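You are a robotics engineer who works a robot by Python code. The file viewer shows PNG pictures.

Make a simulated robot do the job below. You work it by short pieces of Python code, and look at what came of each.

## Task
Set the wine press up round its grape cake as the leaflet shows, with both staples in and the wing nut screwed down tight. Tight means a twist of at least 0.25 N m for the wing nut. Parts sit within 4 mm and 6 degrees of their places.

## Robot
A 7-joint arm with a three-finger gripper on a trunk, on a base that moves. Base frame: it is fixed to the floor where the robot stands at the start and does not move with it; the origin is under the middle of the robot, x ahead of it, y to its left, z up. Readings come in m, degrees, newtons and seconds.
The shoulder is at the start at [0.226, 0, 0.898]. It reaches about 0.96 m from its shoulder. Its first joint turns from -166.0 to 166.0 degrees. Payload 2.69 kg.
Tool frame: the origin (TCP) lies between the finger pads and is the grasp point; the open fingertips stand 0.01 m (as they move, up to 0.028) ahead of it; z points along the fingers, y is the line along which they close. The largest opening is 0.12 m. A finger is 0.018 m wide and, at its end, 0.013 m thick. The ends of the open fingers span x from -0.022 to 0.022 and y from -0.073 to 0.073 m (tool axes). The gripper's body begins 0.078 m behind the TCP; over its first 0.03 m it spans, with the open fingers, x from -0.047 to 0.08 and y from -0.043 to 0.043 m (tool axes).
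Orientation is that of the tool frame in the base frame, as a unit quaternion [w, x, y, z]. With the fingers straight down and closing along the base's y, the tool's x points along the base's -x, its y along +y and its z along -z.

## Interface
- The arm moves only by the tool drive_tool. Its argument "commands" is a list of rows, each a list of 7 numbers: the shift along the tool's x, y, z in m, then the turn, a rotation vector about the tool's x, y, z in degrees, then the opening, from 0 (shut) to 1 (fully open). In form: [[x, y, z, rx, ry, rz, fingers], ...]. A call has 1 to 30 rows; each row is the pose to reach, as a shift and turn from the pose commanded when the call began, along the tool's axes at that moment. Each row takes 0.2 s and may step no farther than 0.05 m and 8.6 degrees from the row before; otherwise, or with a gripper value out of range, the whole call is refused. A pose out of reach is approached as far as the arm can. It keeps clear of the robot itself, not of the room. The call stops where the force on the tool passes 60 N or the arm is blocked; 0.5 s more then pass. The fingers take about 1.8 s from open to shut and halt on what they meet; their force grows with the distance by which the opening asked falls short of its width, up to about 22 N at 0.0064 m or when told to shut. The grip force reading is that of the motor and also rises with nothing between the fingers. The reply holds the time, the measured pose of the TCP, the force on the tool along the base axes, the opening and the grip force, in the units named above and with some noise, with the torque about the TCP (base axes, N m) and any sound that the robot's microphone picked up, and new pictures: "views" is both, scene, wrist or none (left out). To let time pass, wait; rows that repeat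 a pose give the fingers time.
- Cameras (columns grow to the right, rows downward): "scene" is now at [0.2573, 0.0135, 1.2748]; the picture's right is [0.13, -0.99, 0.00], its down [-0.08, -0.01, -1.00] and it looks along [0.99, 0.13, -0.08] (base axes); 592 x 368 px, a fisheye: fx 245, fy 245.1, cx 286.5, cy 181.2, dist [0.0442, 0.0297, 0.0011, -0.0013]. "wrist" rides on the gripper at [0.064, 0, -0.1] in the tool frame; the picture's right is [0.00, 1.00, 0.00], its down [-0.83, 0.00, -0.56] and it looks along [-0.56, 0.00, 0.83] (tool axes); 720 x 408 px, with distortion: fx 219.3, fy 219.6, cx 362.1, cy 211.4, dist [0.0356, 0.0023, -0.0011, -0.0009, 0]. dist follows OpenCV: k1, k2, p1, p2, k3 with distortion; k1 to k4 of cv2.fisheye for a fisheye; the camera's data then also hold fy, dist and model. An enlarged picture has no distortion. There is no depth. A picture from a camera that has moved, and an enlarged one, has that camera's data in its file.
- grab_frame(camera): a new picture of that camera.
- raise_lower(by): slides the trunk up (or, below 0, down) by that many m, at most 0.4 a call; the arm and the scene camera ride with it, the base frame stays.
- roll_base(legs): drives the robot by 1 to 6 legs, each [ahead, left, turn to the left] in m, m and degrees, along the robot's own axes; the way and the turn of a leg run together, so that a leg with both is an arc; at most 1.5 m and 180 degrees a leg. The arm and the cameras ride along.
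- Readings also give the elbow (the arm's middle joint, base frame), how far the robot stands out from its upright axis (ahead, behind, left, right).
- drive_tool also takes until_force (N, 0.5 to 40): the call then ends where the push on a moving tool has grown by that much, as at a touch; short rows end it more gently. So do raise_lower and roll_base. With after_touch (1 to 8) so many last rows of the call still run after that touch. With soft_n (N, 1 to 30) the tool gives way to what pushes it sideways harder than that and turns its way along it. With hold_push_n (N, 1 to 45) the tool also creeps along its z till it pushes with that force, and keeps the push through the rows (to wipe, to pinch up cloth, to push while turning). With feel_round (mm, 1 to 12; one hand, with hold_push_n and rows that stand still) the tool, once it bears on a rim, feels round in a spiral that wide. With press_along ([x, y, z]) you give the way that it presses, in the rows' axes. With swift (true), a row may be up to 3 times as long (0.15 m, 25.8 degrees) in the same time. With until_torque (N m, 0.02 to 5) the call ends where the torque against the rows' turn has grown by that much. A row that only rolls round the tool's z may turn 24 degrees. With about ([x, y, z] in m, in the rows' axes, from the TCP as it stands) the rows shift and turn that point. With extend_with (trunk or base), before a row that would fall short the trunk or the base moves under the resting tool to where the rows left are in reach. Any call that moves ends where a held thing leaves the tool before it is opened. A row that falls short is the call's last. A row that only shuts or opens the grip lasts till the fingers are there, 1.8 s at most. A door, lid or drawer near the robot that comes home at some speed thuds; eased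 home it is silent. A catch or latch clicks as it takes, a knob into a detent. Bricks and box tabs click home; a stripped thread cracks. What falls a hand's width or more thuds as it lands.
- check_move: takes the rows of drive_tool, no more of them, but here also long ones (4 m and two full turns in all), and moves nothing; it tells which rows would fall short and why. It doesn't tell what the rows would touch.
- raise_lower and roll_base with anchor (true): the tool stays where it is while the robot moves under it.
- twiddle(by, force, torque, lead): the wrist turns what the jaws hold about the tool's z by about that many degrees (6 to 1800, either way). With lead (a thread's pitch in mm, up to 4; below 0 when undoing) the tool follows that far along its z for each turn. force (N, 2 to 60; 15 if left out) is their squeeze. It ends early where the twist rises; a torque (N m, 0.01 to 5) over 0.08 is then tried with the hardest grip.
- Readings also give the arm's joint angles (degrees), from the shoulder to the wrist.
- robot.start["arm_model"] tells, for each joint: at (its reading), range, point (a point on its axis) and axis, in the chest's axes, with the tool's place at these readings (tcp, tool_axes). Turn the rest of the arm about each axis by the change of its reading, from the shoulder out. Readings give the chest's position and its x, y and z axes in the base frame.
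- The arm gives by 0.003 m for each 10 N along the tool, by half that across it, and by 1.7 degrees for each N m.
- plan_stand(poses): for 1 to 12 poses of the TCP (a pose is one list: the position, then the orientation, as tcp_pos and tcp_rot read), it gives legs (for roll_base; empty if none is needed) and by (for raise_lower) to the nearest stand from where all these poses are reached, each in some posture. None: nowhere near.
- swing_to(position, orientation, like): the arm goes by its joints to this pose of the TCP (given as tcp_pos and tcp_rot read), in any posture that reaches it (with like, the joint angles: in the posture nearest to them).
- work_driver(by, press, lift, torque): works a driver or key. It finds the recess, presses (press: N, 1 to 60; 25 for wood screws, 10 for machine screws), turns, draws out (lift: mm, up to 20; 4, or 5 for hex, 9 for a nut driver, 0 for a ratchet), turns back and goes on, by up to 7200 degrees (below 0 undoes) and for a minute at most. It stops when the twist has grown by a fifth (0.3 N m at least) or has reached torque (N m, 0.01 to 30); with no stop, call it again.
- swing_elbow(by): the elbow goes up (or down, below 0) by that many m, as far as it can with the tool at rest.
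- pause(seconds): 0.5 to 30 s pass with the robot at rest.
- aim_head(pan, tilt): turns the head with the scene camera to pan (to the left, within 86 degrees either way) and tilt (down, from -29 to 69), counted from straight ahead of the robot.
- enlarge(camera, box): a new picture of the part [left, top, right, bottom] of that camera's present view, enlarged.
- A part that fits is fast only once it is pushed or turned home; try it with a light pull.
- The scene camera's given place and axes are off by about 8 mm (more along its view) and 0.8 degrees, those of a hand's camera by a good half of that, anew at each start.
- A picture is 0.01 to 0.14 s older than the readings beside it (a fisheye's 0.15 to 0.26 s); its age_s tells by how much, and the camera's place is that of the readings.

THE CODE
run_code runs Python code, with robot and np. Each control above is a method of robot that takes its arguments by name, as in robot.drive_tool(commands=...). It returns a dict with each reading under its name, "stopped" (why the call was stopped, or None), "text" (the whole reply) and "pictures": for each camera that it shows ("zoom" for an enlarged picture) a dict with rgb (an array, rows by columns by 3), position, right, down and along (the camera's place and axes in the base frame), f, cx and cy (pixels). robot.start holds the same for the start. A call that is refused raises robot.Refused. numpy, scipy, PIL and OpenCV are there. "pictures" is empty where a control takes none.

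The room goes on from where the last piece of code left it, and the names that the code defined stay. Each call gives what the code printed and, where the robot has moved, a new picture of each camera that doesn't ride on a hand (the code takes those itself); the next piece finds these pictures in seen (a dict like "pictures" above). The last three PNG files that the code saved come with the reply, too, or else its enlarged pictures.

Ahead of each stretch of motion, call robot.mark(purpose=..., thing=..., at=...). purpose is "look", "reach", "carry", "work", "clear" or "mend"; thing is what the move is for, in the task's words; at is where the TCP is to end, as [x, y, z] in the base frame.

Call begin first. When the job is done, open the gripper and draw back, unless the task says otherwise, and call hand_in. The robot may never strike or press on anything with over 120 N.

Request:
begin()

```text
The code runs in /workdir/runs/start0.
time: 0.0
tcp_pos: [0.3336, -0.2971, 1.0108]
tcp_rot: [0.0, -0.001, 1.0, 0.0]
force: [0.2, 0.3, 0.5]
ft_torque: [0.01, 0.01, -0.01]
grip_width: 0.1199
gripper_force: 0.1
joint angles: [5.0, 115.3, 48.0, 110.1, 47.8, 114.9, 45.2]
elbow: [0.5371, -0.0555, 1.0716]
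trunk travel left (down, up): [-0.475, 0.138]
robot x, y, heading: [-0.0005, -0.0015, 0.1]
stands out: [0.613, 0.306, 0.306, 0.379]
chest position: [0.126, 0.0004, 0.8975]
chest axes: [[1.0, 0.0, 0.0], [0.0, 1.0, 0.0], [0.0, 0.0, 1.0]]
head pan, tilt: [7.6, 4.7]
at 0 s; pictures: scene
```

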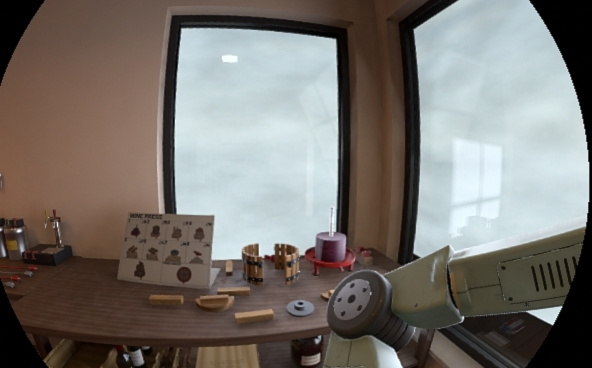

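```python
print(robot.start.keys())
print(robot.start['arm_model'])
print(robot.start['text'])
from PIL import Image
r=robot.enlarge(camera='scene',box=[110,205,225,295])
print(r['text']); p=r['pictures']['zoom']; print({k:v for k,v in p.items() if k!='rgb'}, p['rgb'].shape)
Image.fromarray(p['rgb']).save('a.png')
r=robot.enlarge(camera='scene',box=[210,195,390,330])
Image.fromarray(r['pictures']['zoom']['rgb']).save('b.png')
```

```text
dict_keys(['stopped', 'text', 'time', 'tcp_pos', 'tcp_rot', 'force', 'ft_torque', 'grip_width', 'gripper_force', 'joint angles', 'elbow', 'trunk travel left (down, up)', 'robot x, y, heading', 'stands out', 'chest position', 'chest axes', 'head pan, tilt', 'pictures', 'arm_model'])
{'at': [5.04, 115.26, 47.98, 110.15, 47.8, 114.92, 45.23], 'range': [[-164.0, 164.0], [-66.0, 124.0], [-147.0, 147.0], [2.0, 147.0], [-164.0, 164.0], [-115.0, 115.0], [-172.0, 172.0]], 'point': [[0.1, 0.0, 0.1], [0.1, 0.0, 0.0], [0.1973, -0.0086, 0.0461], [0.412, -0.0538, 0.175], [0.364, -0.1393, 0.245], [0.2076, -0.2969, 0.3482], [0.2076, -0.2969, 0.2782]], 'axis': [[0.0, 0.0, -1.0], [-0.0878, -0.9961, 0.0], [0.9009, -0.0794, 0.4268], [0.257, -0.6947, -0.6718], [-0.6387, -0.6438, 0.4214], [0.71, -0.7042, 0.0001], [0.0, -0.0001, -1.0]], 'slides': [False, False, False, False, False, False, False], 'tcp': [0.2076, -0.2969, 0.1128], 'tool_axes': [[-1.0, 0.0, 0.0], [0.0, 1.0, -0.0001], [0.0, -0.0001, -1.0]]}
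time: 0.0
tcp_pos: [0.3336, -0.2971, 1.0108]
tcp_rot: [0.0, -0.001, 1.0, 0.0]
force: [0.2, 0.3, 0.5]
ft_torque: [0.01, 0.01, -0.01]
grip_width: 0.1199
gripper_force: 0.1
joint angles: [5.0, 115.3, 48.0, 110.1, 47.8, 114.9, 45.2]
elbow: [0.5371, -0.0555, 1.0716]
trunk travel left (down, up): [-0.475, 0.138]
robot x, y, heading: [-0.0005, -0.0015, 0.1]
stands out: [0.613, 0.306, 0.306, 0.379]
chest position: [0.126, 0.0004, 0.8975]
chest axes: [[1.0, 0.0, 0.0], [0.0, 1.0, 0.0], [0.0, 0.0, 1.0]]
head pan, tilt: [7.6, 4.7]
3.74 times; it has an f, cx and cy of its own
{'position': array([0.2573, 0.0135, 1.2748]), 'right': array([ 0.1323, -0.9912,  0.    ]), 'down': array([-0.0808, -0.0108, -0.9967]), 'along': array([ 0.9879,  0.1319, -0.0816]), 'f': 915.4, 'cx': 826.6, 'cy': -15.8, 'age_s': 0.183} (592, 592, 3)
at 0 s; pictures: a.png, b.png
```

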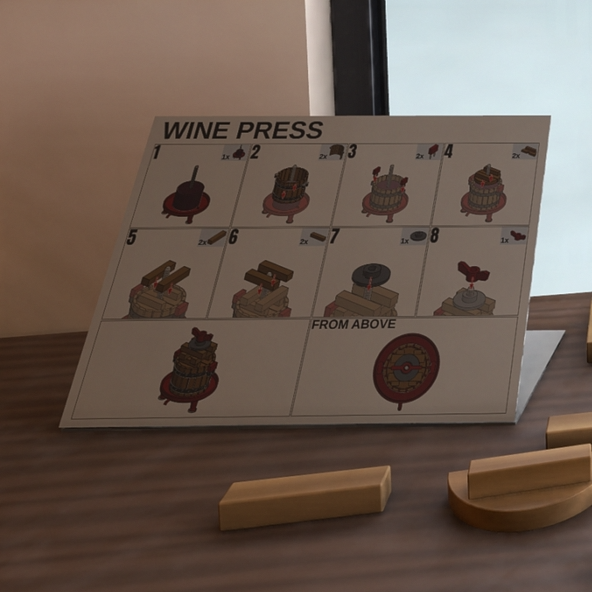

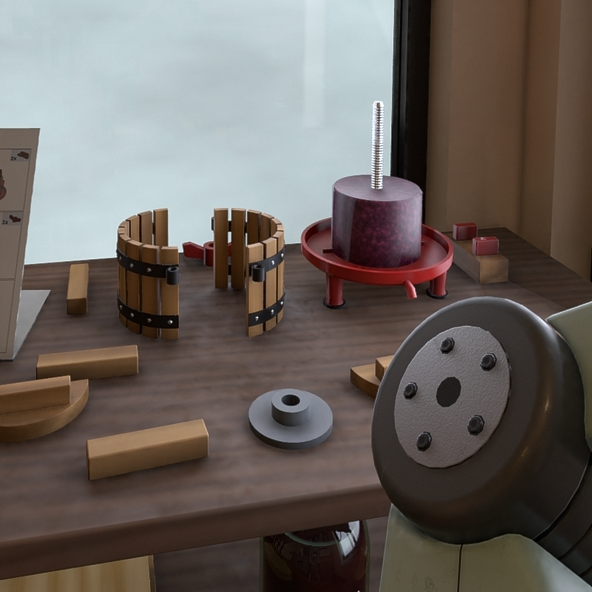

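```python
def zoom(box,name,cam='scene',up=1):
    r=robot.enlarge(camera=cam,box=box)
    p=r['pictures']['zoom']
    im=Image.fromarray(p['rgb'])
    if up!=1: im=im.resize((int(im.width*up),int(im.height*up)),Image.LANCZOS)
    im.save(name)
    print(name,r['text'],p['f'],p['cx'],p['cy'])
    return p
z1=zoom([122,212,172,262],'a.png',up=1.6)
z2=zoom([168,214,216,264],'b.png',up=1.6)
z3=zoom([125,250,200,290],'c.png',up=1.6)
```

```text
a.png 8.20 times; it has an f, cx and cy of its own 2009.3 1598.2 -231.6
b.png 9.01 times; it has an f, cx and cy of its own 2208.4 1214.8 -270.0
c.png 5.70 times; it has an f, cx and cy of its own 1396.0 1115.0 -287.8
at 0 s; pictures: a.png, b.png, c.png
```

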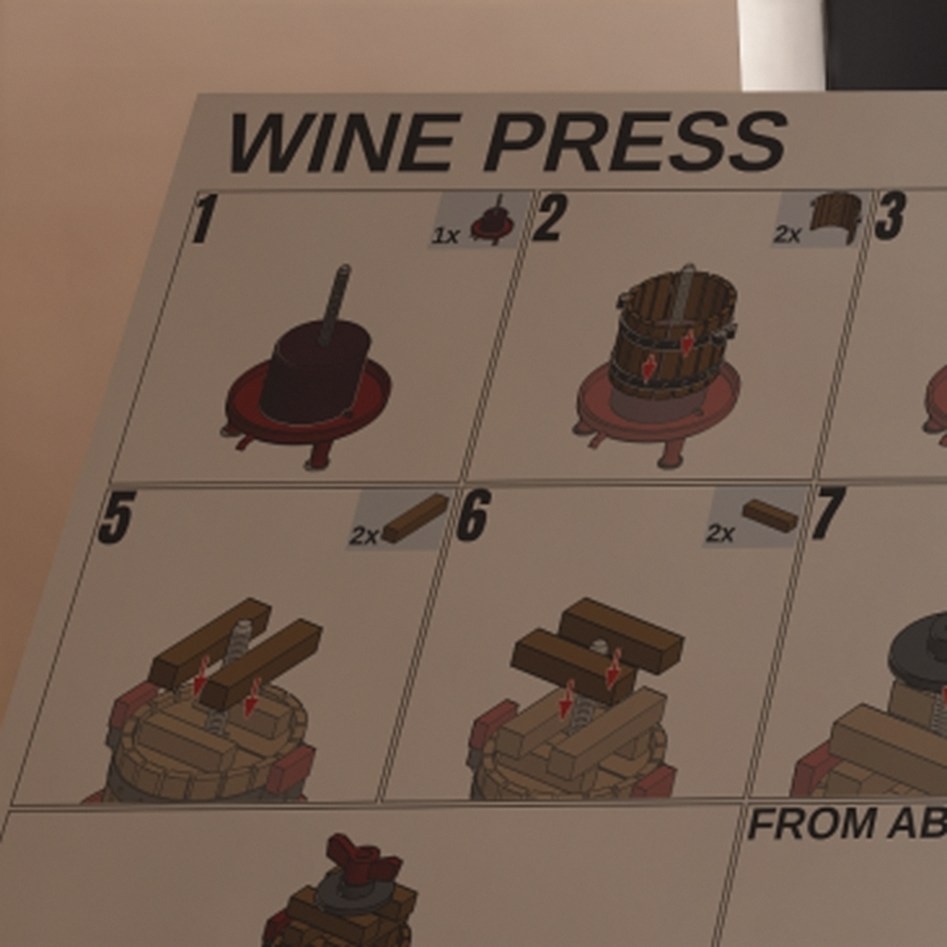

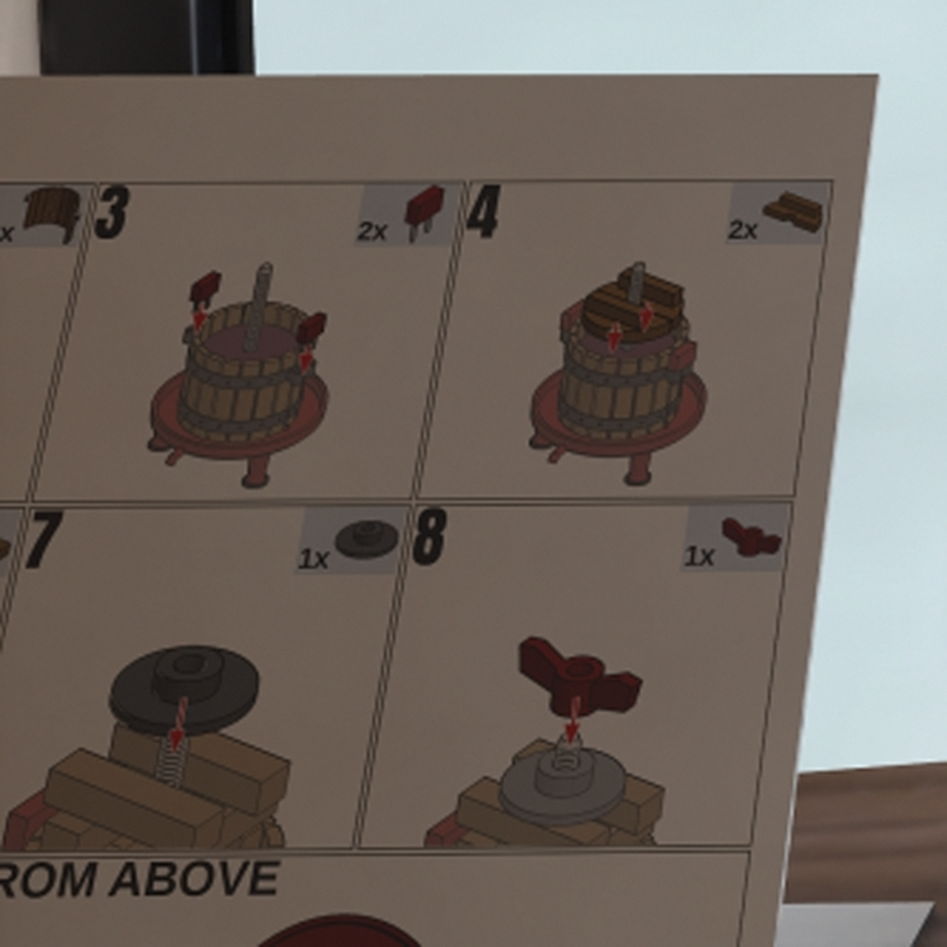

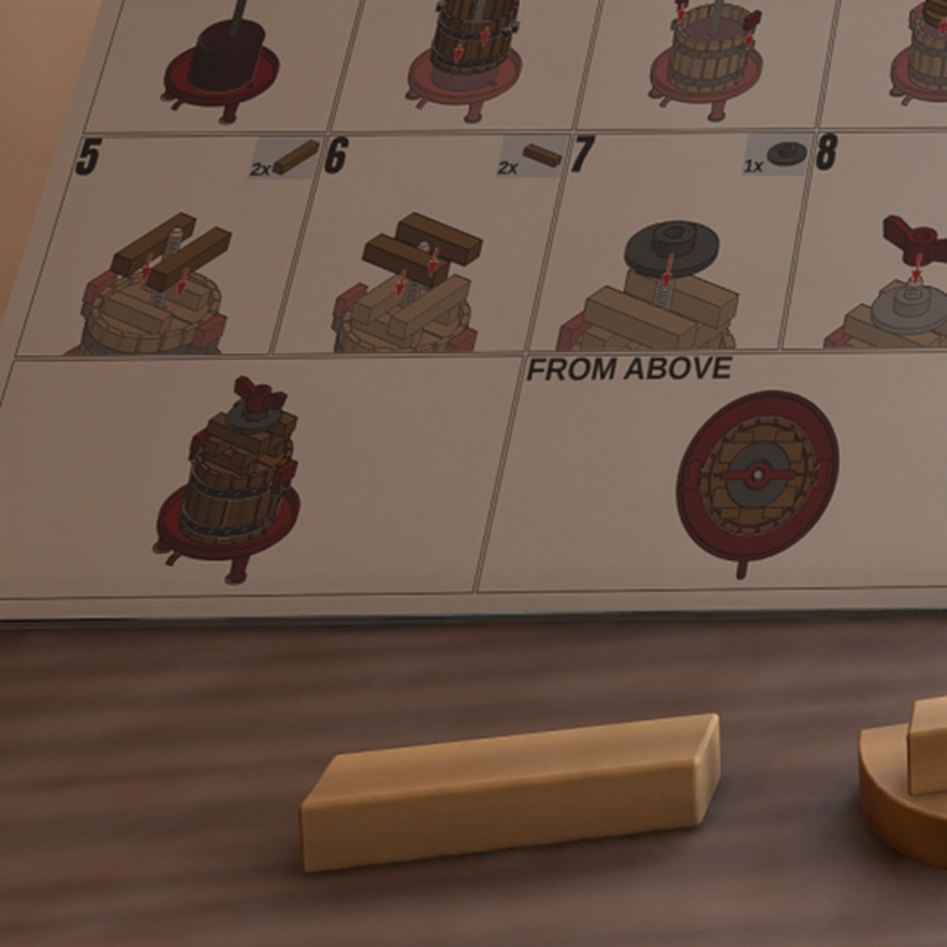

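```python
def zoomg(box,name,cam='scene',up=1.6,g=0.6):
    r=robot.enlarge(camera=cam,box=box)
    p=r['pictures']['zoom']
    a=p['rgb'].astype(float)
    a=(np.clip(a/np.percentile(a,99.5),0,1)**g*255).astype(np.uint8)
    im=Image.fromarray(a)
    if up!=1: im=im.resize((int(im.width*up),int(im.height*up)),Image.LANCZOS)
    im.save(name)
    print(name,r['text'],p['f'],p['cx'],p['cy'])
    return p
z1=zoomg([172,262,196,286],'a.png')
z2=zoomg([128,260,152,284],'b.png')
z3=zoomg([298,200,380,282],'c.png',g=0.8)
```

```text
a.png 9.01 times; it has an f, cx and cy of its own 2208.4 1316.1 -627.9
b.png 9.01 times; it has an f, cx and cy of its own 2208.4 1835.6 -659.4
c.png 6.45 times; it has an f, cx and cy of its own 1579.5 -71.9 -121.4
at 0 s; pictures: a.png, b.png, c.png
```

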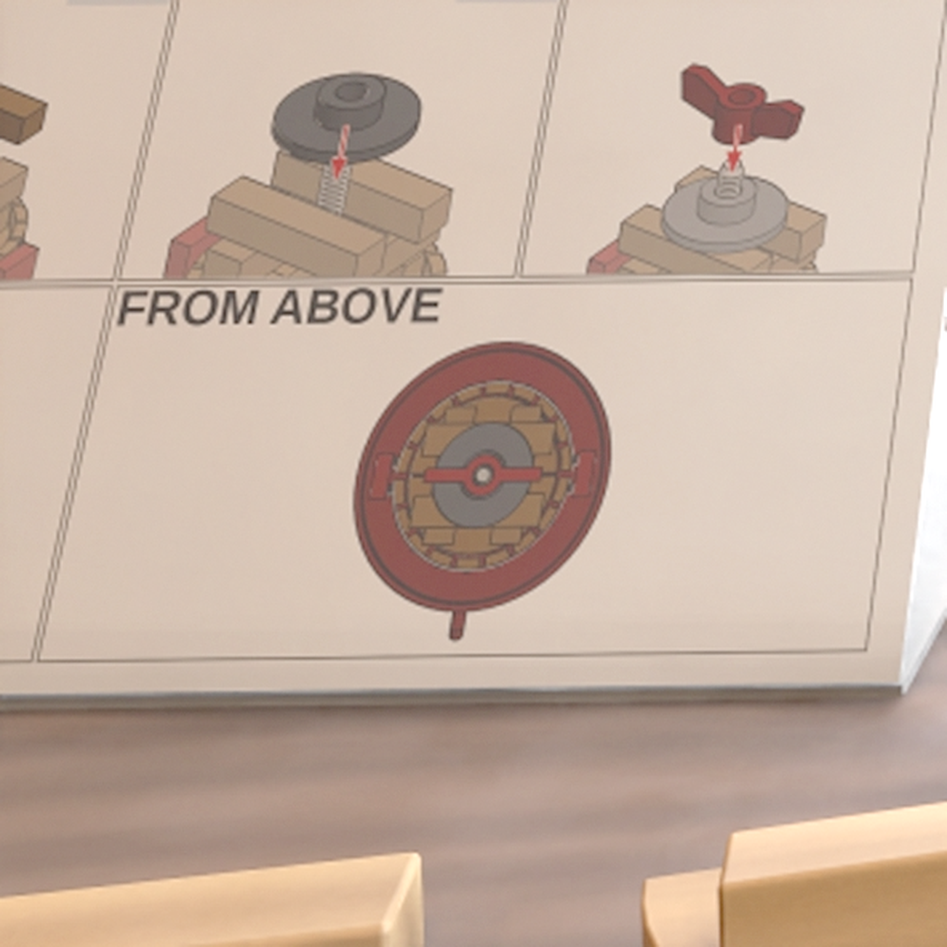

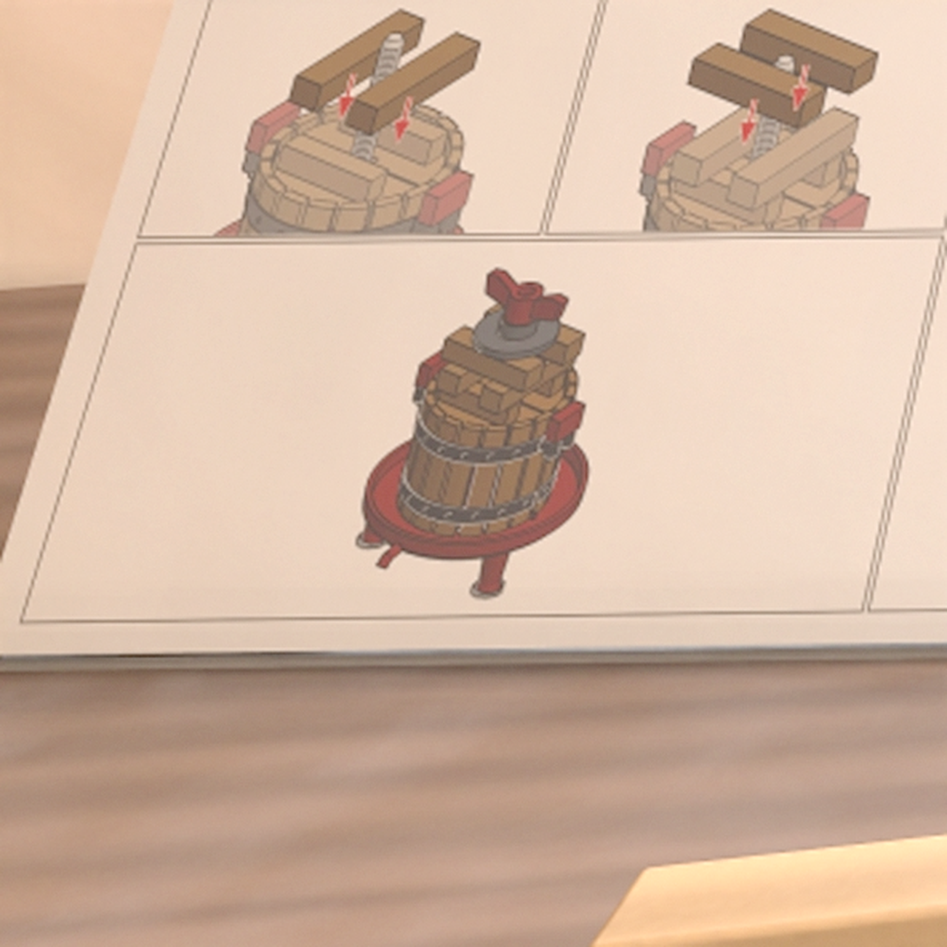

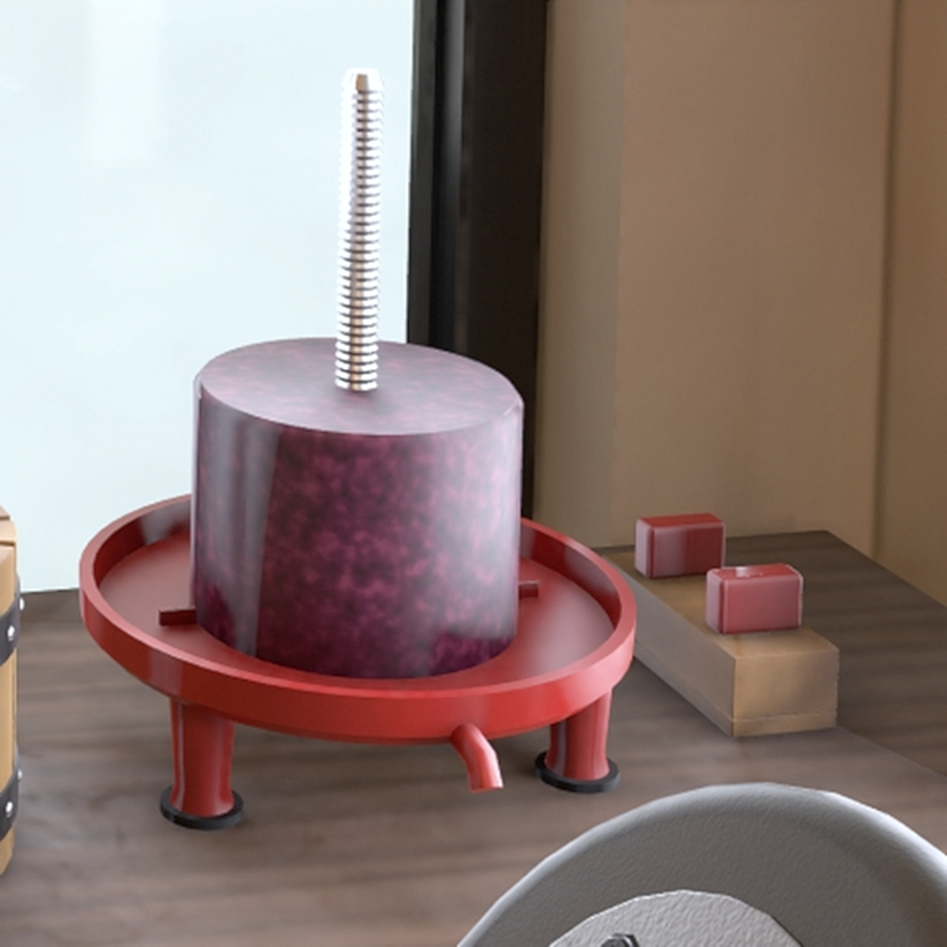

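```python
P0={}
P0['press']=z3
P0['cage']=zoomg([236,230,304,290],'a.png',g=0.8)
P0['front']=zoomg([140,255,320,330],'b.png',g=0.8)
r=robot.grab_frame(camera='wrist'); p=r['pictures']['wrist']; print({k:v for k,v in p.items() if k!='rgb'})
Image.fromarray(p['rgb']).save('c.png')
print({k:v for k,v in robot.start['pictures']['scene'].items() if k!='rgb'})
```

```text
a.png 8.13 times; it has an f, cx and cy of its own 1993.0 440.7 -379.4
b.png 2.68 times; it has an f, cx and cy of its own 656.9 491.0 -55.4
{'position': array([ 0.2701, -0.2971,  1.1096]), 'right': array([-5.5e-03,  1.0e+00,  2.0e-04]), 'down': array([0.8313, 0.0045, 0.5558]), 'along': array([ 0.5558,  0.0033, -0.8313]), 'f': 219.3, 'cx': 362.1, 'cy': 211.4, 'fy': 219.6, 'dist': array([ 0.0356,  0.0023, -0.0011, -0.0009,  0.    ]), 'model': 'radial', 'age_s': 0.093}
{'position': array([0.2573, 0.0135, 1.2748]), 'right': array([ 0.1323, -0.9912,  0.    ]), 'down': array([-0.0808, -0.0108, -0.9967]), 'along': array([ 0.9879,  0.1319, -0.0816]), 'f': 245.0, 'cx': 286.5, 'cy': 181.2, 'fy': 245.1, 'dist': array([ 0.0442,  0.0297,  0.0011, -0.0013]), 'model': 'fisheye', 'age_s': 0.183}
at 0 s; pictures: a.png, b.png, c.png
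```

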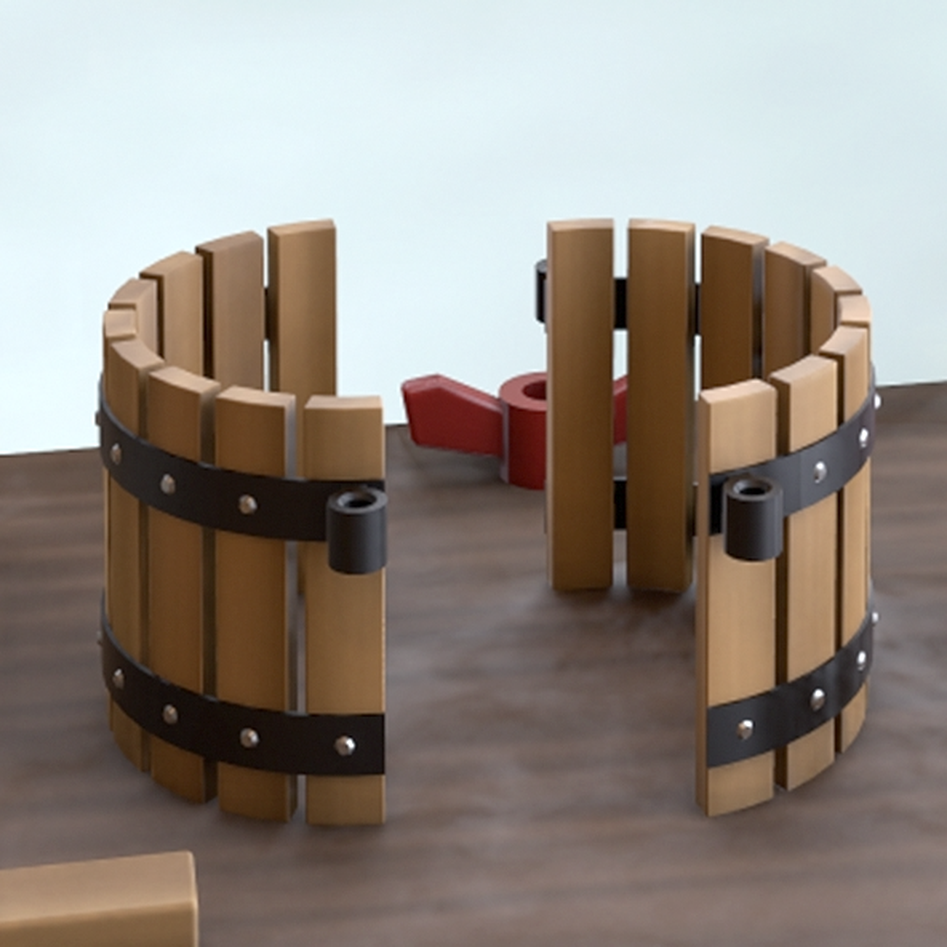

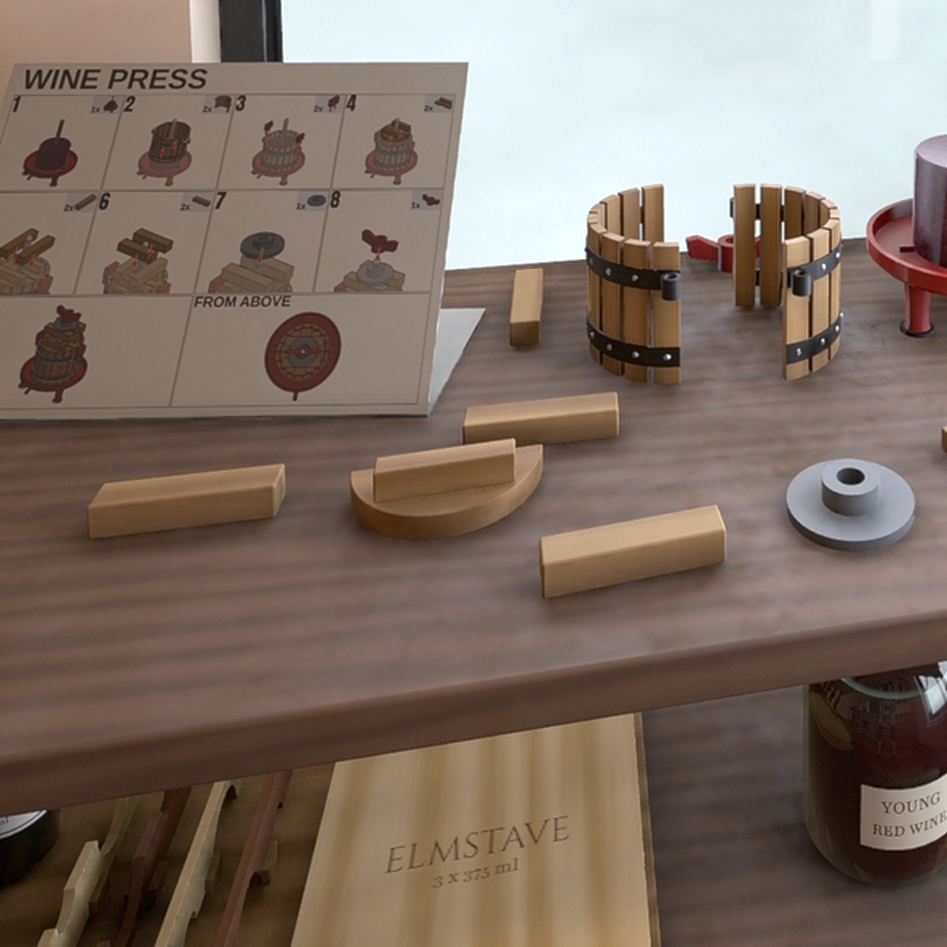

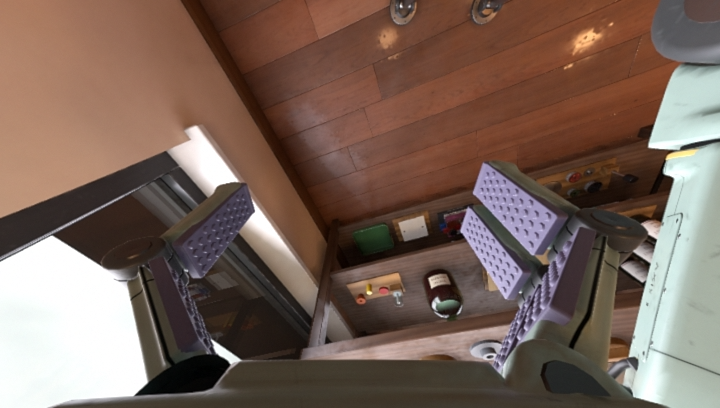

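```python
import cv2
from scipy.spatial.transform import Rotation as Rot
from scipy.optimize import least_squares
np.set_printoptions(precision=4,suppress=True,linewidth=150)
def camR(p):
    R=np.array([p['right'],p['down'],p['along']],float).T
    u,s,vt=np.linalg.svd(R); return u@vt
def Kof(p): return np.array([[p['f'],0,p['cx']],[0,p.get('fy',p['f']),p['cy']],[0,0,1.]])
def ray(p,u,v):
    pt=np.array([[[u,v]]],float)
    m=p.get('model')
    if m=='fisheye': x=cv2.fisheye.undistortPoints(pt,Kof(p),np.array(p['dist'],float))[0,0]
    elif m is not None and 'dist' in p: x=cv2.undistortPoints(pt,Kof(p),np.array(p['dist'],float))[0,0]
    else: x=np.array([(u-p['cx'])/p['f'],(v-p['cy'])/p.get('fy',p['f'])])
    d=camR(p)@np.array([x[0],x[1],1.]); return np.array(p['position'],float),d/np.linalg.norm(d)
def proj(p,P):
    P=np.atleast_2d(np.array(P,float)); X=(P-np.array(p['position']))@camR(p)
    m=p.get('model')
    if m=='fisheye': return cv2.fisheye.projectPoints(X[None],np.zeros(3),np.zeros(3),Kof(p),np.array(p['dist'],float))[0][0]
    if m is not None and 'dist' in p: return cv2.projectPoints(X,np.zeros(3),np.zeros(3),Kof(p),np.array(p['dist'],float))[0][:,0]
    return np.c_[X[:,0]/X[:,2]*p['f']+p['cx'],X[:,1]/X[:,2]*p.get('fy',p['f'])+p['cy']]
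def onz(p,u,v,z,up=1):
    o,d=ray(p,(u+.5)/up-.5,(v+.5)/up-.5); return o+d*(z-o[2])/d[2]
def tri(*obs):
    A=np.zeros((3,3));b=np.zeros(3);L=[]
    for ob in obs:
        p,u,v=ob[:3]; up=ob[3] if len(ob)>3 else 1
        o,d=ray(p,(u+.5)/up-.5,(v+.5)/up-.5);M=np.eye(3)-np.outer(d,d);A+=M;b+=M@o;L.append((M,o))
    X=np.linalg.solve(A,b); return X,[round(float(np.linalg.norm(M@(X-o))),4) for M,o in L]
W0=zoomg([400,300,540,380],'a.png',cam='wrist',g=0.8)
print(W0['rgb'].shape,{k:v for k,v in W0.items() if k!='rgb'})
```

```text
a.png 5.22 times; it has an f, cx and cy of its own 1145.0 -190.1 -451.1
(411, 720, 3) {'position': array([ 0.2701, -0.2971,  1.1096]), 'right': array([-0.0055,  1.    ,  0.0002]), 'down': array([0.8313, 0.0045, 0.5558]), 'along': array([ 0.5558,  0.0033, -0.8313]), 'f': 1145.0, 'cx': -190.1, 'cy': -451.1, 'age_s': 0.093}
at 0 s; pictures: a.png
```

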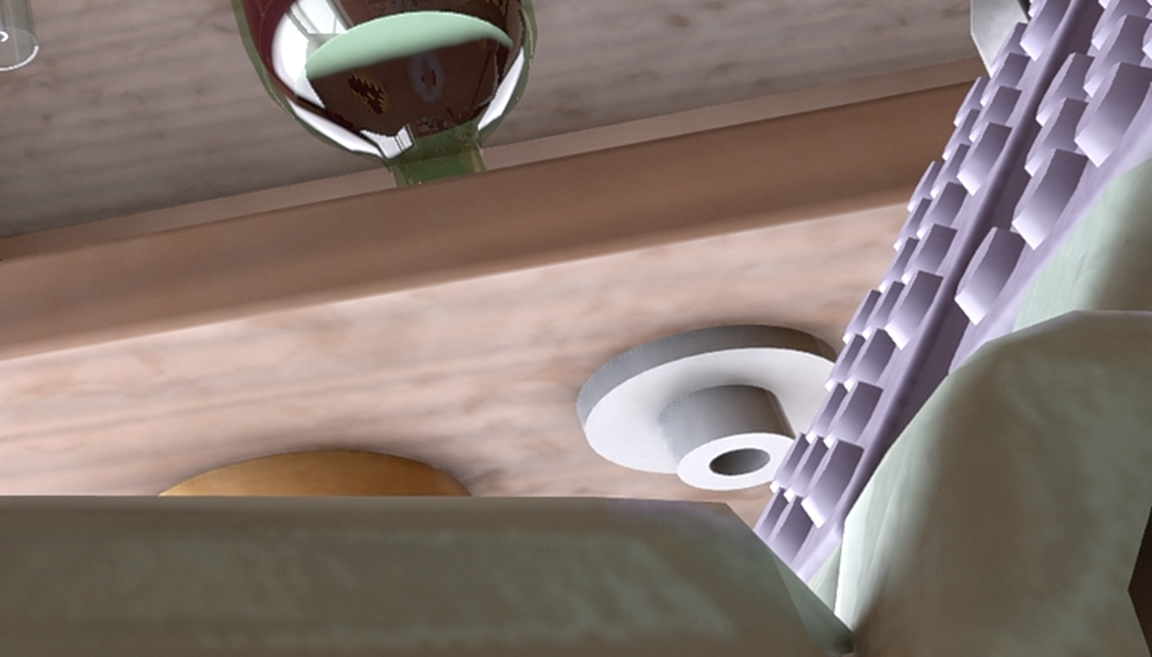

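```python
X,e=tri((W0,740,461,1.6),(P0['front'],850,476,1.6));print(X,e)
for zt in [X[2]-0.022]:
    print('zt',zt)
    f=P0['front'];c=P0['cage'];pr=P0['press']
    for n,p,u,v in [('edge1',f,0,757),('edge2',f,947,608),('wedge1',W0,0,358),('wedge2',W0,900,200),('blkA_l',f,90,537),('blkA_r',f,277,517),('blkB_l',f,546,597),('blkB_r',f,724,561),('blkC_l',f,465,443),('blkC_r',f,619,435),('blkD',f,512,344),('blkD',f,538,344),
      ('cageL near',c,385,822),('cageR near',c,707,815),('cageR far',c,553,588),('nut',c,530,488),('legL',pr,202,810),('legR',pr,578,775),('holder',pr,733,736),('holder',pr,836,725),('tbl corner',pr,828,532),('leaflet corner',f,428,415),('leaflet back',f,485,310)]:
        print(n,onz(p,u,v,zt,1.6))
```

```text
[0.958  0.0636 0.8159] [0.0047, 0.0047]
zt 0.7939389844021071
edge1 [0.7059 0.4841 0.7939]
edge2 [ 0.8761 -0.0041  0.7939]
wedge1 [ 0.9247 -0.1895  0.7939]
wedge2 [0.8254 0.0821 0.7939]
blkA_l [0.8648 0.5708 0.7939]
blkA_r [0.9008 0.4577 0.7939]
blkB_l [0.8523 0.2443 0.7939]
blkB_r [0.8987 0.1401 0.7939]
blkC_l [1.002  0.3659 0.7939]
blkC_r [1.0284 0.2498 0.7939]
blkD [1.1575 0.3909 0.7939]
blkD [1.1607 0.3669 0.7939]
cageL near [1.1117 0.2199 0.7939]
cageR near [1.1277 0.1292 0.7939]
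cageR far [1.2627 0.1987 0.7939]
nut [1.3387 0.2208 0.7939]
legL [1.2365 0.0169 0.7939]
legR [ 1.2873 -0.1358  0.7939]
holder [ 1.3327 -0.2059  0.7939]
holder [ 1.3494 -0.2518  0.7939]
tbl corner [ 1.5829 -0.3015  0.7939]
leaflet corner [1.0352 0.4129 0.7939]
leaflet back [1.2199 0.4444 0.7939]
at 0 s; pictures: none, as the robot has not moved
```

```python
L0=robot.enlarge(camera='scene',box=[110,205,225,295])['pictures']['zoom']
cor=np.array([[155,116],[551,115],[515,422],[60,427]],float)
def leafpts(x):
    o=np.array([x[0],x[1],0.797]); a=np.array([np.sin(x[2]),-np.cos(x[2]),0]); n=np.array([np.cos(x[2]),np.sin(x[2]),0])
    b=n*np.sin(x[3])+np.array([0,0,1])*np.cos(x[3])
    return o,a,b,np.array([o+b*x[5],o+a*x[4]+b*x[5],o+a*x[4],o])
s=least_squares(lambda x:(proj(L0,leafpts(x)[3])-cor).ravel(),[0.9,0.7,0.3,0.3,0.36,0.27]);print(s.x,np.degrees(s.x[2:4]),s.fun)
LF0=s.x
def rect(p,x,a0,a1,b0,b1,res):
    o,a,b,_=leafpts(x)
    A,B=np.meshgrid(np.arange(a0,a1,res),np.arange(b1,b0,-res))
    P=o+A[...,None]*a+B[...,None]*b
    uv=proj(p,P.reshape(-1,3)).reshape(A.shape+(2,)).astype(np.float32)
    return cv2.remap(p['rgb'].astype(np.float32),uv[...,0],uv[...,1],cv2.INTER_CUBIC)
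def avgzoom(box,n=4,cam='scene'):
    ps=[robot.enlarge(camera=cam,box=box)['pictures']['zoom'] for i in range(n)]
    p=dict(ps[0]);p['rgb']=np.mean([q['rgb'] for q in ps],0);return p
def norm(a,g=0.7): return (np.clip(a/np.percentile(a,99.5),0,1)**g*255).astype(np.uint8)
Image.fromarray(norm(rect(L0,LF0,0,LF0[4],0,LF0[5],0.0004))).save('a.png')
LT=avgzoom([172,262,196,286])
Image.fromarray(norm(rect(LT,LF0,LF0[4]*0.74-0.045,LF0[4]*0.74+0.045,0.005,0.095,0.0001))).save('b.png')
L56=avgzoom([130,240,165,265]); L78=avgzoom([170,240,205,265]); L34=avgzoom([170,220,205,245]); L12=avgzoom([130,220,165,245]);LFin=avgzoom([128,260,152,284])
```

```text
[0.9676 0.8244 0.1526 0.511  0.4182 0.2967] [ 8.7418 29.277 ] [-0.1309  0.3723  0.3378 -0.3758 -0.2965 -0.0022  0.1154  0.0024]
at 0 s; pictures: a.png, b.png
```

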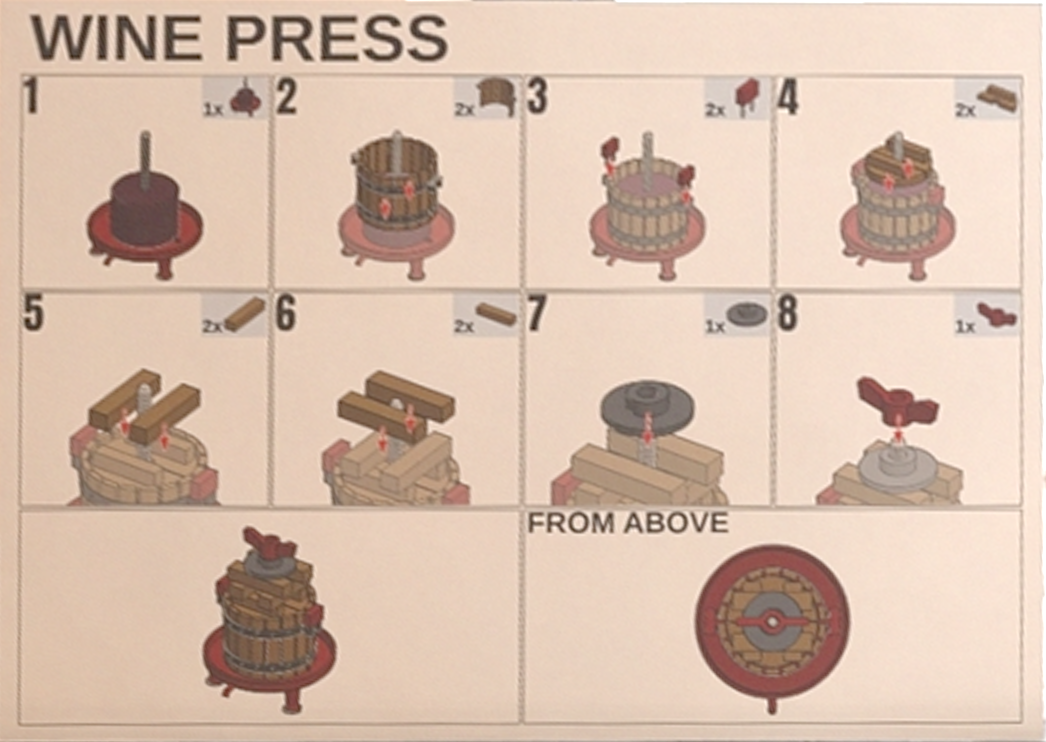

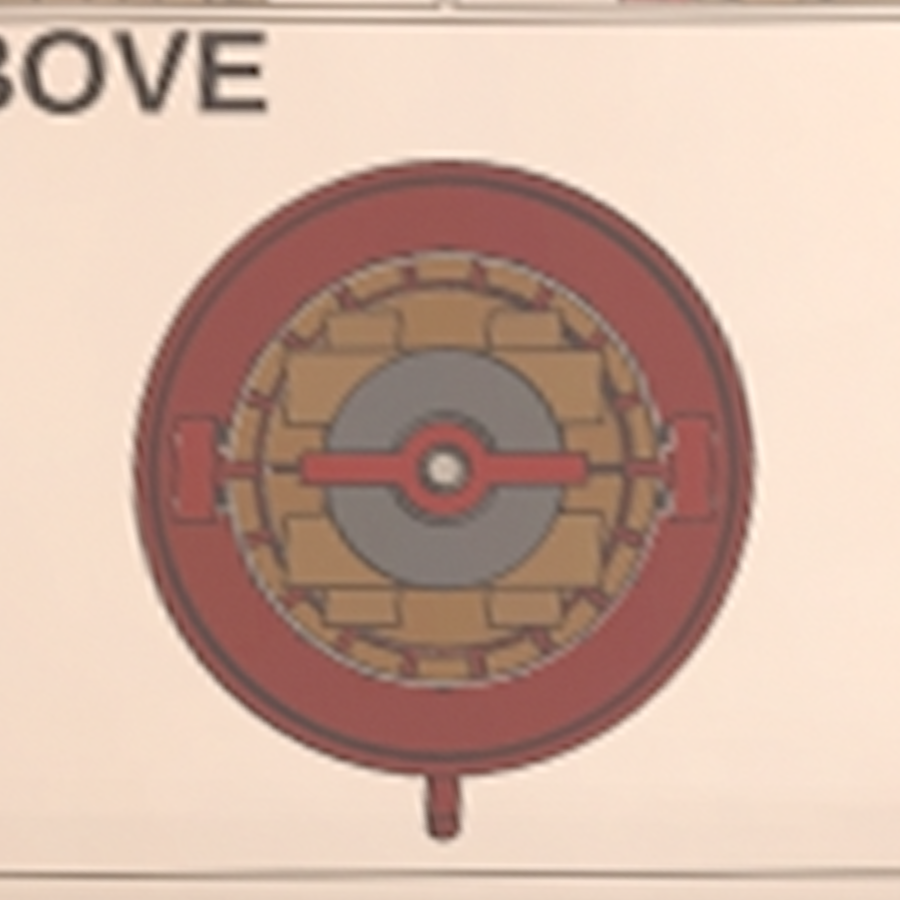

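```python
zt=0.796
pr=P0['press']
lL=onz(pr,202,808,zt+0.002,1.6);lR=onz(pr,578,772,zt+0.002,1.6);print(lL,lR,np.linalg.norm(lL-lR))
d=(lL-lR)/np.linalg.norm(lL-lR);n=np.array([d[1],-d[0],0]);print(np.degrees(np.arctan2(n[1],n[0])))
def atdist(p,u,v,C,up=1):
    o,dd=ray(p,(u+.5)/up-.5,(v+.5)/up-.5);t=((C[:2]-o[:2])@dd[:2])/(dd[:2]@dd[:2]);return o+t*dd
for k in [0.2887,0.5]:
    C=(lL+lR)/2+n*np.linalg.norm(lL-lR)*k;print('C',C)
    for nm,u,v in [('top',362,70),('cake top',357,384),('cakeL',193,390),('cakeR',524,400),('trayL',80,585),('trayR',636,610),('ribL',160,624),('ribR',538,597),('spL',335,380),('spR',378,380)]:
        print(nm,atdist(pr,u,v,C,1.6))
c=P0['cage'];A=onz(c,385,822,zt,1.6);print('cage h',atdist(c,382,408,A,1.6))
AM=robot.start['arm_model']
Q0=np.array(AM['at']);PT=np.array(AM['point']);AX=np.array(AM['axis']);AX/=np.linalg.norm(AX,axis=1)[:,None];RG=np.array(AM['range'])
def fk(q):
    R=np.eye(3);t=np.zeros(3);pts=[]
    for i in range(7):
        pts.append(R@PT[i]+t)
        Ri=Rot.from_rotvec(AX[i]*np.radians(q[i]-Q0[i])).as_matrix()
        t=t+R@(PT[i]-Ri@PT[i]);R=R@Ri
    return R@np.array(AM['tcp'])+t,R@np.array(AM['tool_axes']).T,np.array(pts)
print(fk(np.zeros(7)))
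```

```text
[1.2299 0.0169 0.798 ] [ 1.2813 -0.1349  0.798 ] 0.1602195747096539
18.69012824313023
C [ 1.2994 -0.0442  0.798 ]
top [ 1.2994 -0.0448  1.0822]
cake top [ 1.2994 -0.0448  0.9504]
cakeL [1.2988 0.0227 0.9452]
cakeR [ 1.2913 -0.1115  0.949 ]
trayL [1.2934 0.069  0.8609]
trayR [ 1.2809 -0.1562  0.8674]
ribL [1.2977 0.0355 0.844 ]
ribR [ 1.2899 -0.1186  0.8672]
spL [ 1.2998 -0.0358  0.9516]
spR [ 1.2988 -0.0533  0.9526]
C [ 1.3315 -0.0333  0.798 ]
top [ 1.3308 -0.0466  1.0764]
cake top [ 1.3308 -0.0466  0.9406]
cakeL [1.331 0.023 0.935]
cakeR [ 1.3216 -0.1152  0.9395]
trayL [1.3259 0.0708 0.8479]
trayR [ 1.3103 -0.161   0.8557]
ribL [1.33   0.0362 0.8307]
ribR [ 1.3201 -0.1225  0.8553]
spL [ 1.3313 -0.0373  0.9418]
spR [ 1.3301 -0.0553  0.9429]
cage h [1.1081 0.2188 0.9173]
(array([ 0.1   , -0.    , -0.9555]), array([[-1.    ,  0.0001, -0.    ],
       [ 0.0001,  1.    , -0.0001],
       [ 0.    , -0.0001, -1.    ]]), array([[ 0.1   ,  0.    ,  0.1   ],
       [ 0.1   ,  0.    ,  0.    ],
       [ 0.1   , -0.    , -0.108 ],
       [ 0.1353, -0.    , -0.36  ],
       [ 0.1   , -0.0001, -0.4752],
       [ 0.1   , -0.    , -0.7201],
       [ 0.1   , -0.    , -0.7901]]))
at 0 s; pictures: none, as the robot has not moved
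```

```python
TH=np.radians(19.0);U=np.array([np.cos(TH),np.sin(TH),0]);V=np.array([-np.sin(TH),np.cos(TH),0]);Z=np.array([0,0,1.])
def uv(P): return np.array([P@U,P@V,P[2]])
w=robot.grab_frame(camera='wrist')['pictures']['wrist']
for u_,v_ in [(200,0),(262,110),(326,222),(335,224),(470,190),(640,138)]: print(uv(onz(w,u_,v_,0)))
for n_,u_,v_,z_ in [('holder fl',733,736,zt),('holder fr',836,725,zt),('st1',757,631,zt+0.04),('st2',684,576,zt+0.04),('corner',828,532,zt)]: print(n_,uv(onz(pr,u_,v_,z_,1.6)))
A=onz(pr,733,736,zt,1.6);print(atdist(pr,736,657,A,1.6))
print('edge',[uv(onz(P0['front'],a,b,zt,1.6)) for a,b in [(0,757),(947,608)]],[uv(onz(W0,a,b,zt,1.6)) for a,b in [(0,358),(900,200),(320,451)]])
print(uv(X),uv(np.array([1.2994,-0.0445,0])))
p=zoomg([150,60,450,370],'a.png',cam='wrist',g=0.8)
p=zoomg([280,180,592,368],'b.png',g=0.7)
```

```text
[-0.1859 -0.8648  0.    ]
[ 0.1849 -0.8624  0.    ]
[ 0.8647 -0.8467  0.    ]
[ 0.8973 -0.7993  0.    ]
[0.92   0.0203 0.    ]
[0.8903 0.7798 0.    ]
holder fl [ 1.1889 -0.6262  0.796 ]
holder fr [ 1.1898 -0.6748  0.796 ]
st1 [ 1.1997 -0.6424  0.836 ]
st2 [ 1.2618 -0.6427  0.836 ]
corner [ 1.3935 -0.7973  0.796 ]
[ 1.328  -0.2053  0.8305]
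edge [array([0.8226, 0.2266, 0.796 ]), array([ 0.8245, -0.2882,  0.796 ])] [array([ 0.8084, -0.4795,  0.796 ]), array([ 0.8029, -0.1922,  0.796 ]), array([ 0.9102, -0.3858,  0.796 ])]
[ 0.9265 -0.2517  0.8159] [ 1.2141 -0.4651  0.    ]
a.png 1.36 times; it has an f, cx and cy of its own 297.6 439.5 200.6
b.png 0.95 times; it has an f, cx and cy of its own 233.7 90.7 90.7
at 0 s; pictures: a.png, b.png
```

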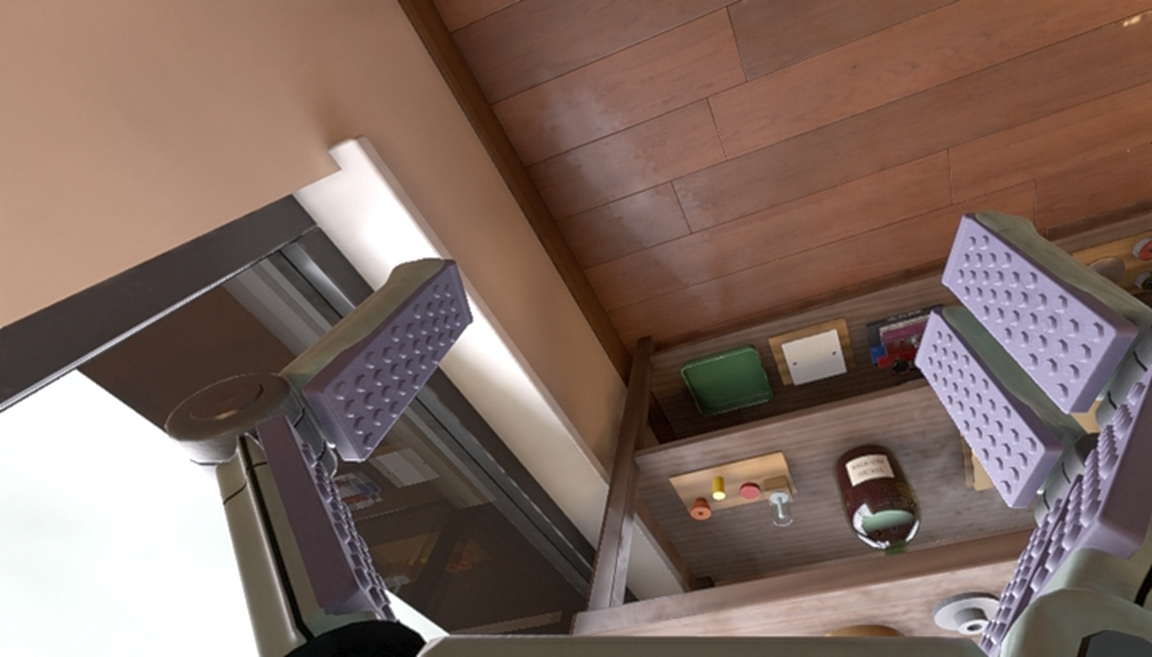

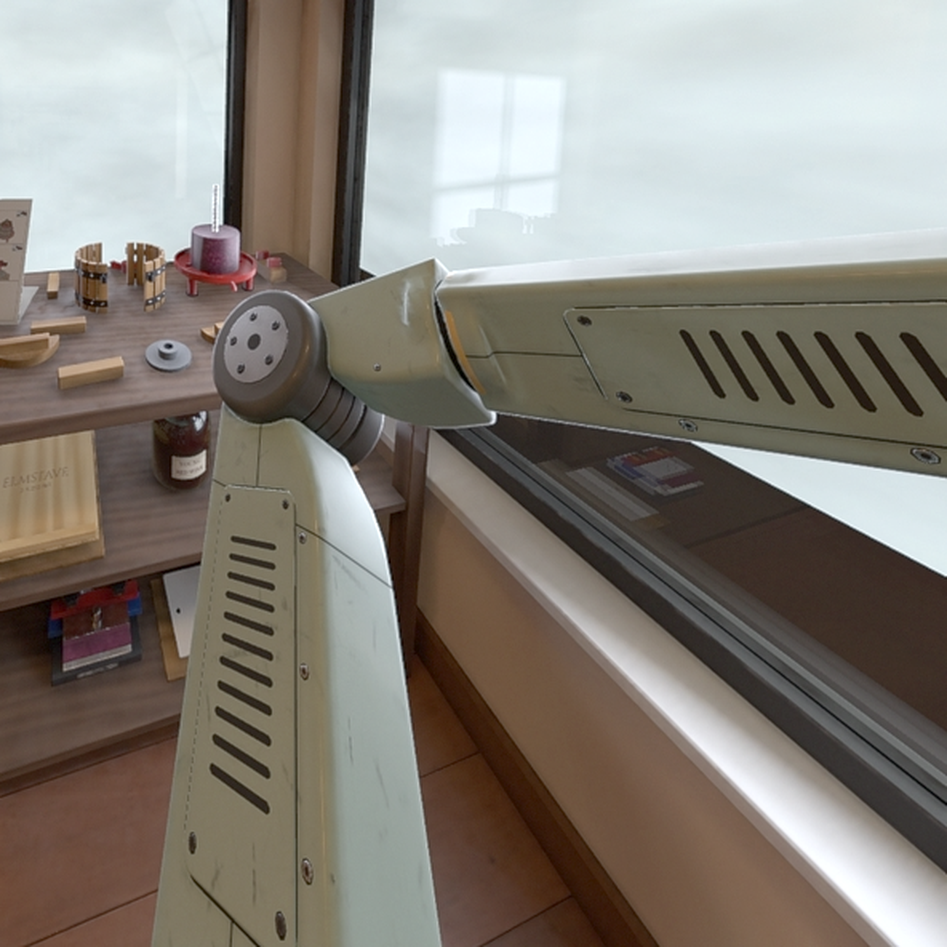

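```python
B=0.434*U-0.35*V
th=np.radians(18.9)
M=np.array([[np.sin(th),-(1-np.cos(th))],[1-np.cos(th),np.sin(th)]])/th
al=np.linalg.solve(M,B[:2]);print(B,al)
endt=B+0.3336*U-0.2971*V+Z*1.146
robot.mark(purpose='reach',thing='wine press parts on the table',at=endt.tolist())
r=robot.raise_lower(by=0.135);print(r['text'])
r=robot.roll_base(legs=[[float(al[0]),float(al[1]),18.9]]);print(r['text'])
robot.mark(purpose='look',thing='wine press parts on the table',at=r['tcp_pos'] if isinstance(r['tcp_pos'],list) else r['tcp_pos'].tolist())
r=robot.aim_head(pan=5,tilt=48);print(r['text'])
```

```text
[ 0.5243 -0.1896  0.    ] [ 0.4883 -0.2744]
time: 2.2
tcp_pos: [0.3345, -0.2975, 1.1445]
tcp_rot: [0.0, -0.001, 1.0, 0.0]
force: [-0.3, -0.6, 0.0]
ft_torque: [0.01, -0.02, -0.03]
grip_width: 0.1199
gripper_force: 0.1
joint angles: [5.0, 115.2, 48.0, 110.2, 47.9, 114.9, 45.2]
elbow: [0.539, -0.0529, 1.2098]
trunk travel left (down, up): [-0.61, 0.003]
robot x, y, heading: [-0.0005, -0.0015, 0.1]
stands out: [0.614, 0.306, 0.306, 0.379]
chest position: [0.1265, 0.0004, 1.0335]
chest axes: [[1.0, 0.0, -0.0002], [0.0, 1.0, 0.0], [0.0002, 0.0, 1.0]]
head pan, tilt: [7.6, 4.7]
time: 5.3
tcp_pos: [0.9227, -0.3642, 1.1447]
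tcp_rot: [-0.001, -0.16, 0.987, 0.0]
force: [0.6, -0.2, 0.3]
ft_torque: [0.01, 0.01, 0.0]
grip_width: 0.1199
gripper_force: 0.0
joint angles: [5.0, 115.2, 48.0, 110.1, 47.8, 114.9, 45.3]
elbow: [1.0423, -0.0704, 1.2095]
trunk travel left (down, up): [-0.61, 0.003]
robot x, y, heading: [0.5139, -0.1905, 18.3]
stands out: [0.614, 0.306, 0.306, 0.379]
chest position: [0.6331, -0.1491, 1.0335]
chest axes: [[0.9491, 0.315, -0.0002], [-0.315, 0.9491, 0.0004], [0.0003, -0.0003, 1.0]]
head pan, tilt: [7.6, 4.7]
time: 6.8
tcp_pos: [0.9243, -0.3662, 1.1468]
tcp_rot: [0.0, -0.159, 0.987, 0.0]
force: [-0.7, -0.2, -0.1]
ft_torque: [0.03, 0.0, -0.05]
grip_width: 0.1199
gripper_force: 0.1
joint angles: [5.0, 115.3, 48.0, 110.2, 47.8, 114.9, 45.3]
elbow: [1.0411, -0.0683, 1.2079]
trunk travel left (down, up): [-0.61, 0.003]
robot x, y, heading: [0.5135, -0.1905, 18.2]
stands out: [0.614, 0.306, 0.306, 0.379]
chest position: [0.631, -0.1493, 1.0331]
chest axes: [[0.9492, 0.3148, 0.0], [-0.3148, 0.9492, 0.0], [0.0, 0.0, 1.0]]
head pan, tilt: [5.0, 47.9]
at 7 s; pictures: scene
```

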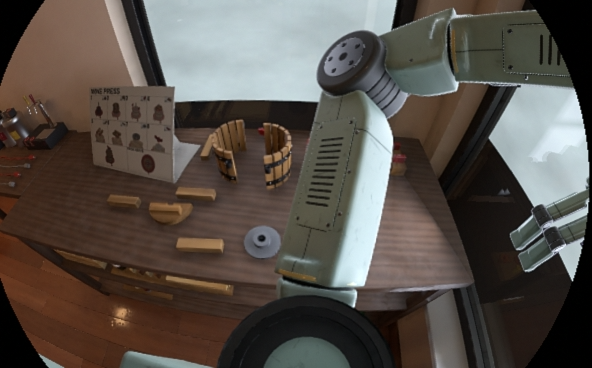

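```python
P1={}
P1['cage']=zoomg([205,110,300,195],'a.png',g=0.8)
P1['front']=zoomg([140,175,290,270],'b.png',g=0.8)
w=robot.grab_frame(camera='wrist');print(w.keys(),w['text']);w=w['pictures']['wrist'];P1['w']=w
Image.fromarray(w['rgb']).resize((1440,816),Image.LANCZOS).save('c.png')
for i in range(3):
    p=robot.grab_frame(camera='wrist')['pictures']['wrist'];print(p['position'],p['right'],p['along'])
    p=robot.grab_frame(camera='scene')['pictures']['scene'];print(p['position'],p['right'],p['along'])
```

```text
a.png 5.91 times; it has an f, cx and cy of its own 1448.8 510.0 476.7
b.png 3.42 times; it has an f, cx and cy of its own 836.7 579.3 132.0
dict_keys(['stopped', 'text', 'taken', 'pictures']) taken
[ 0.8633 -0.3864  1.2462] [-0.3195  0.9476  0.0001] [ 0.5262  0.1775 -0.8316]
[ 0.7393 -0.1056  1.3352] [ 0.3969 -0.9179  0.    ] [ 0.6152  0.266  -0.7421]
[ 0.8633 -0.3864  1.2462] [-0.3195  0.9476  0.0001] [ 0.5262  0.1775 -0.8316]
[ 0.7393 -0.1056  1.3352] [ 0.3969 -0.9179  0.    ] [ 0.6152  0.266  -0.7421]
[ 0.8633 -0.3864  1.2462] [-0.3195  0.9476  0.0001] [ 0.5262  0.1775 -0.8316]
[ 0.7393 -0.1056  1.3352] [ 0.3969 -0.9179  0.    ] [ 0.6152  0.266  -0.7421]
at 7 s; pictures: a.png, b.png, c.png
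```

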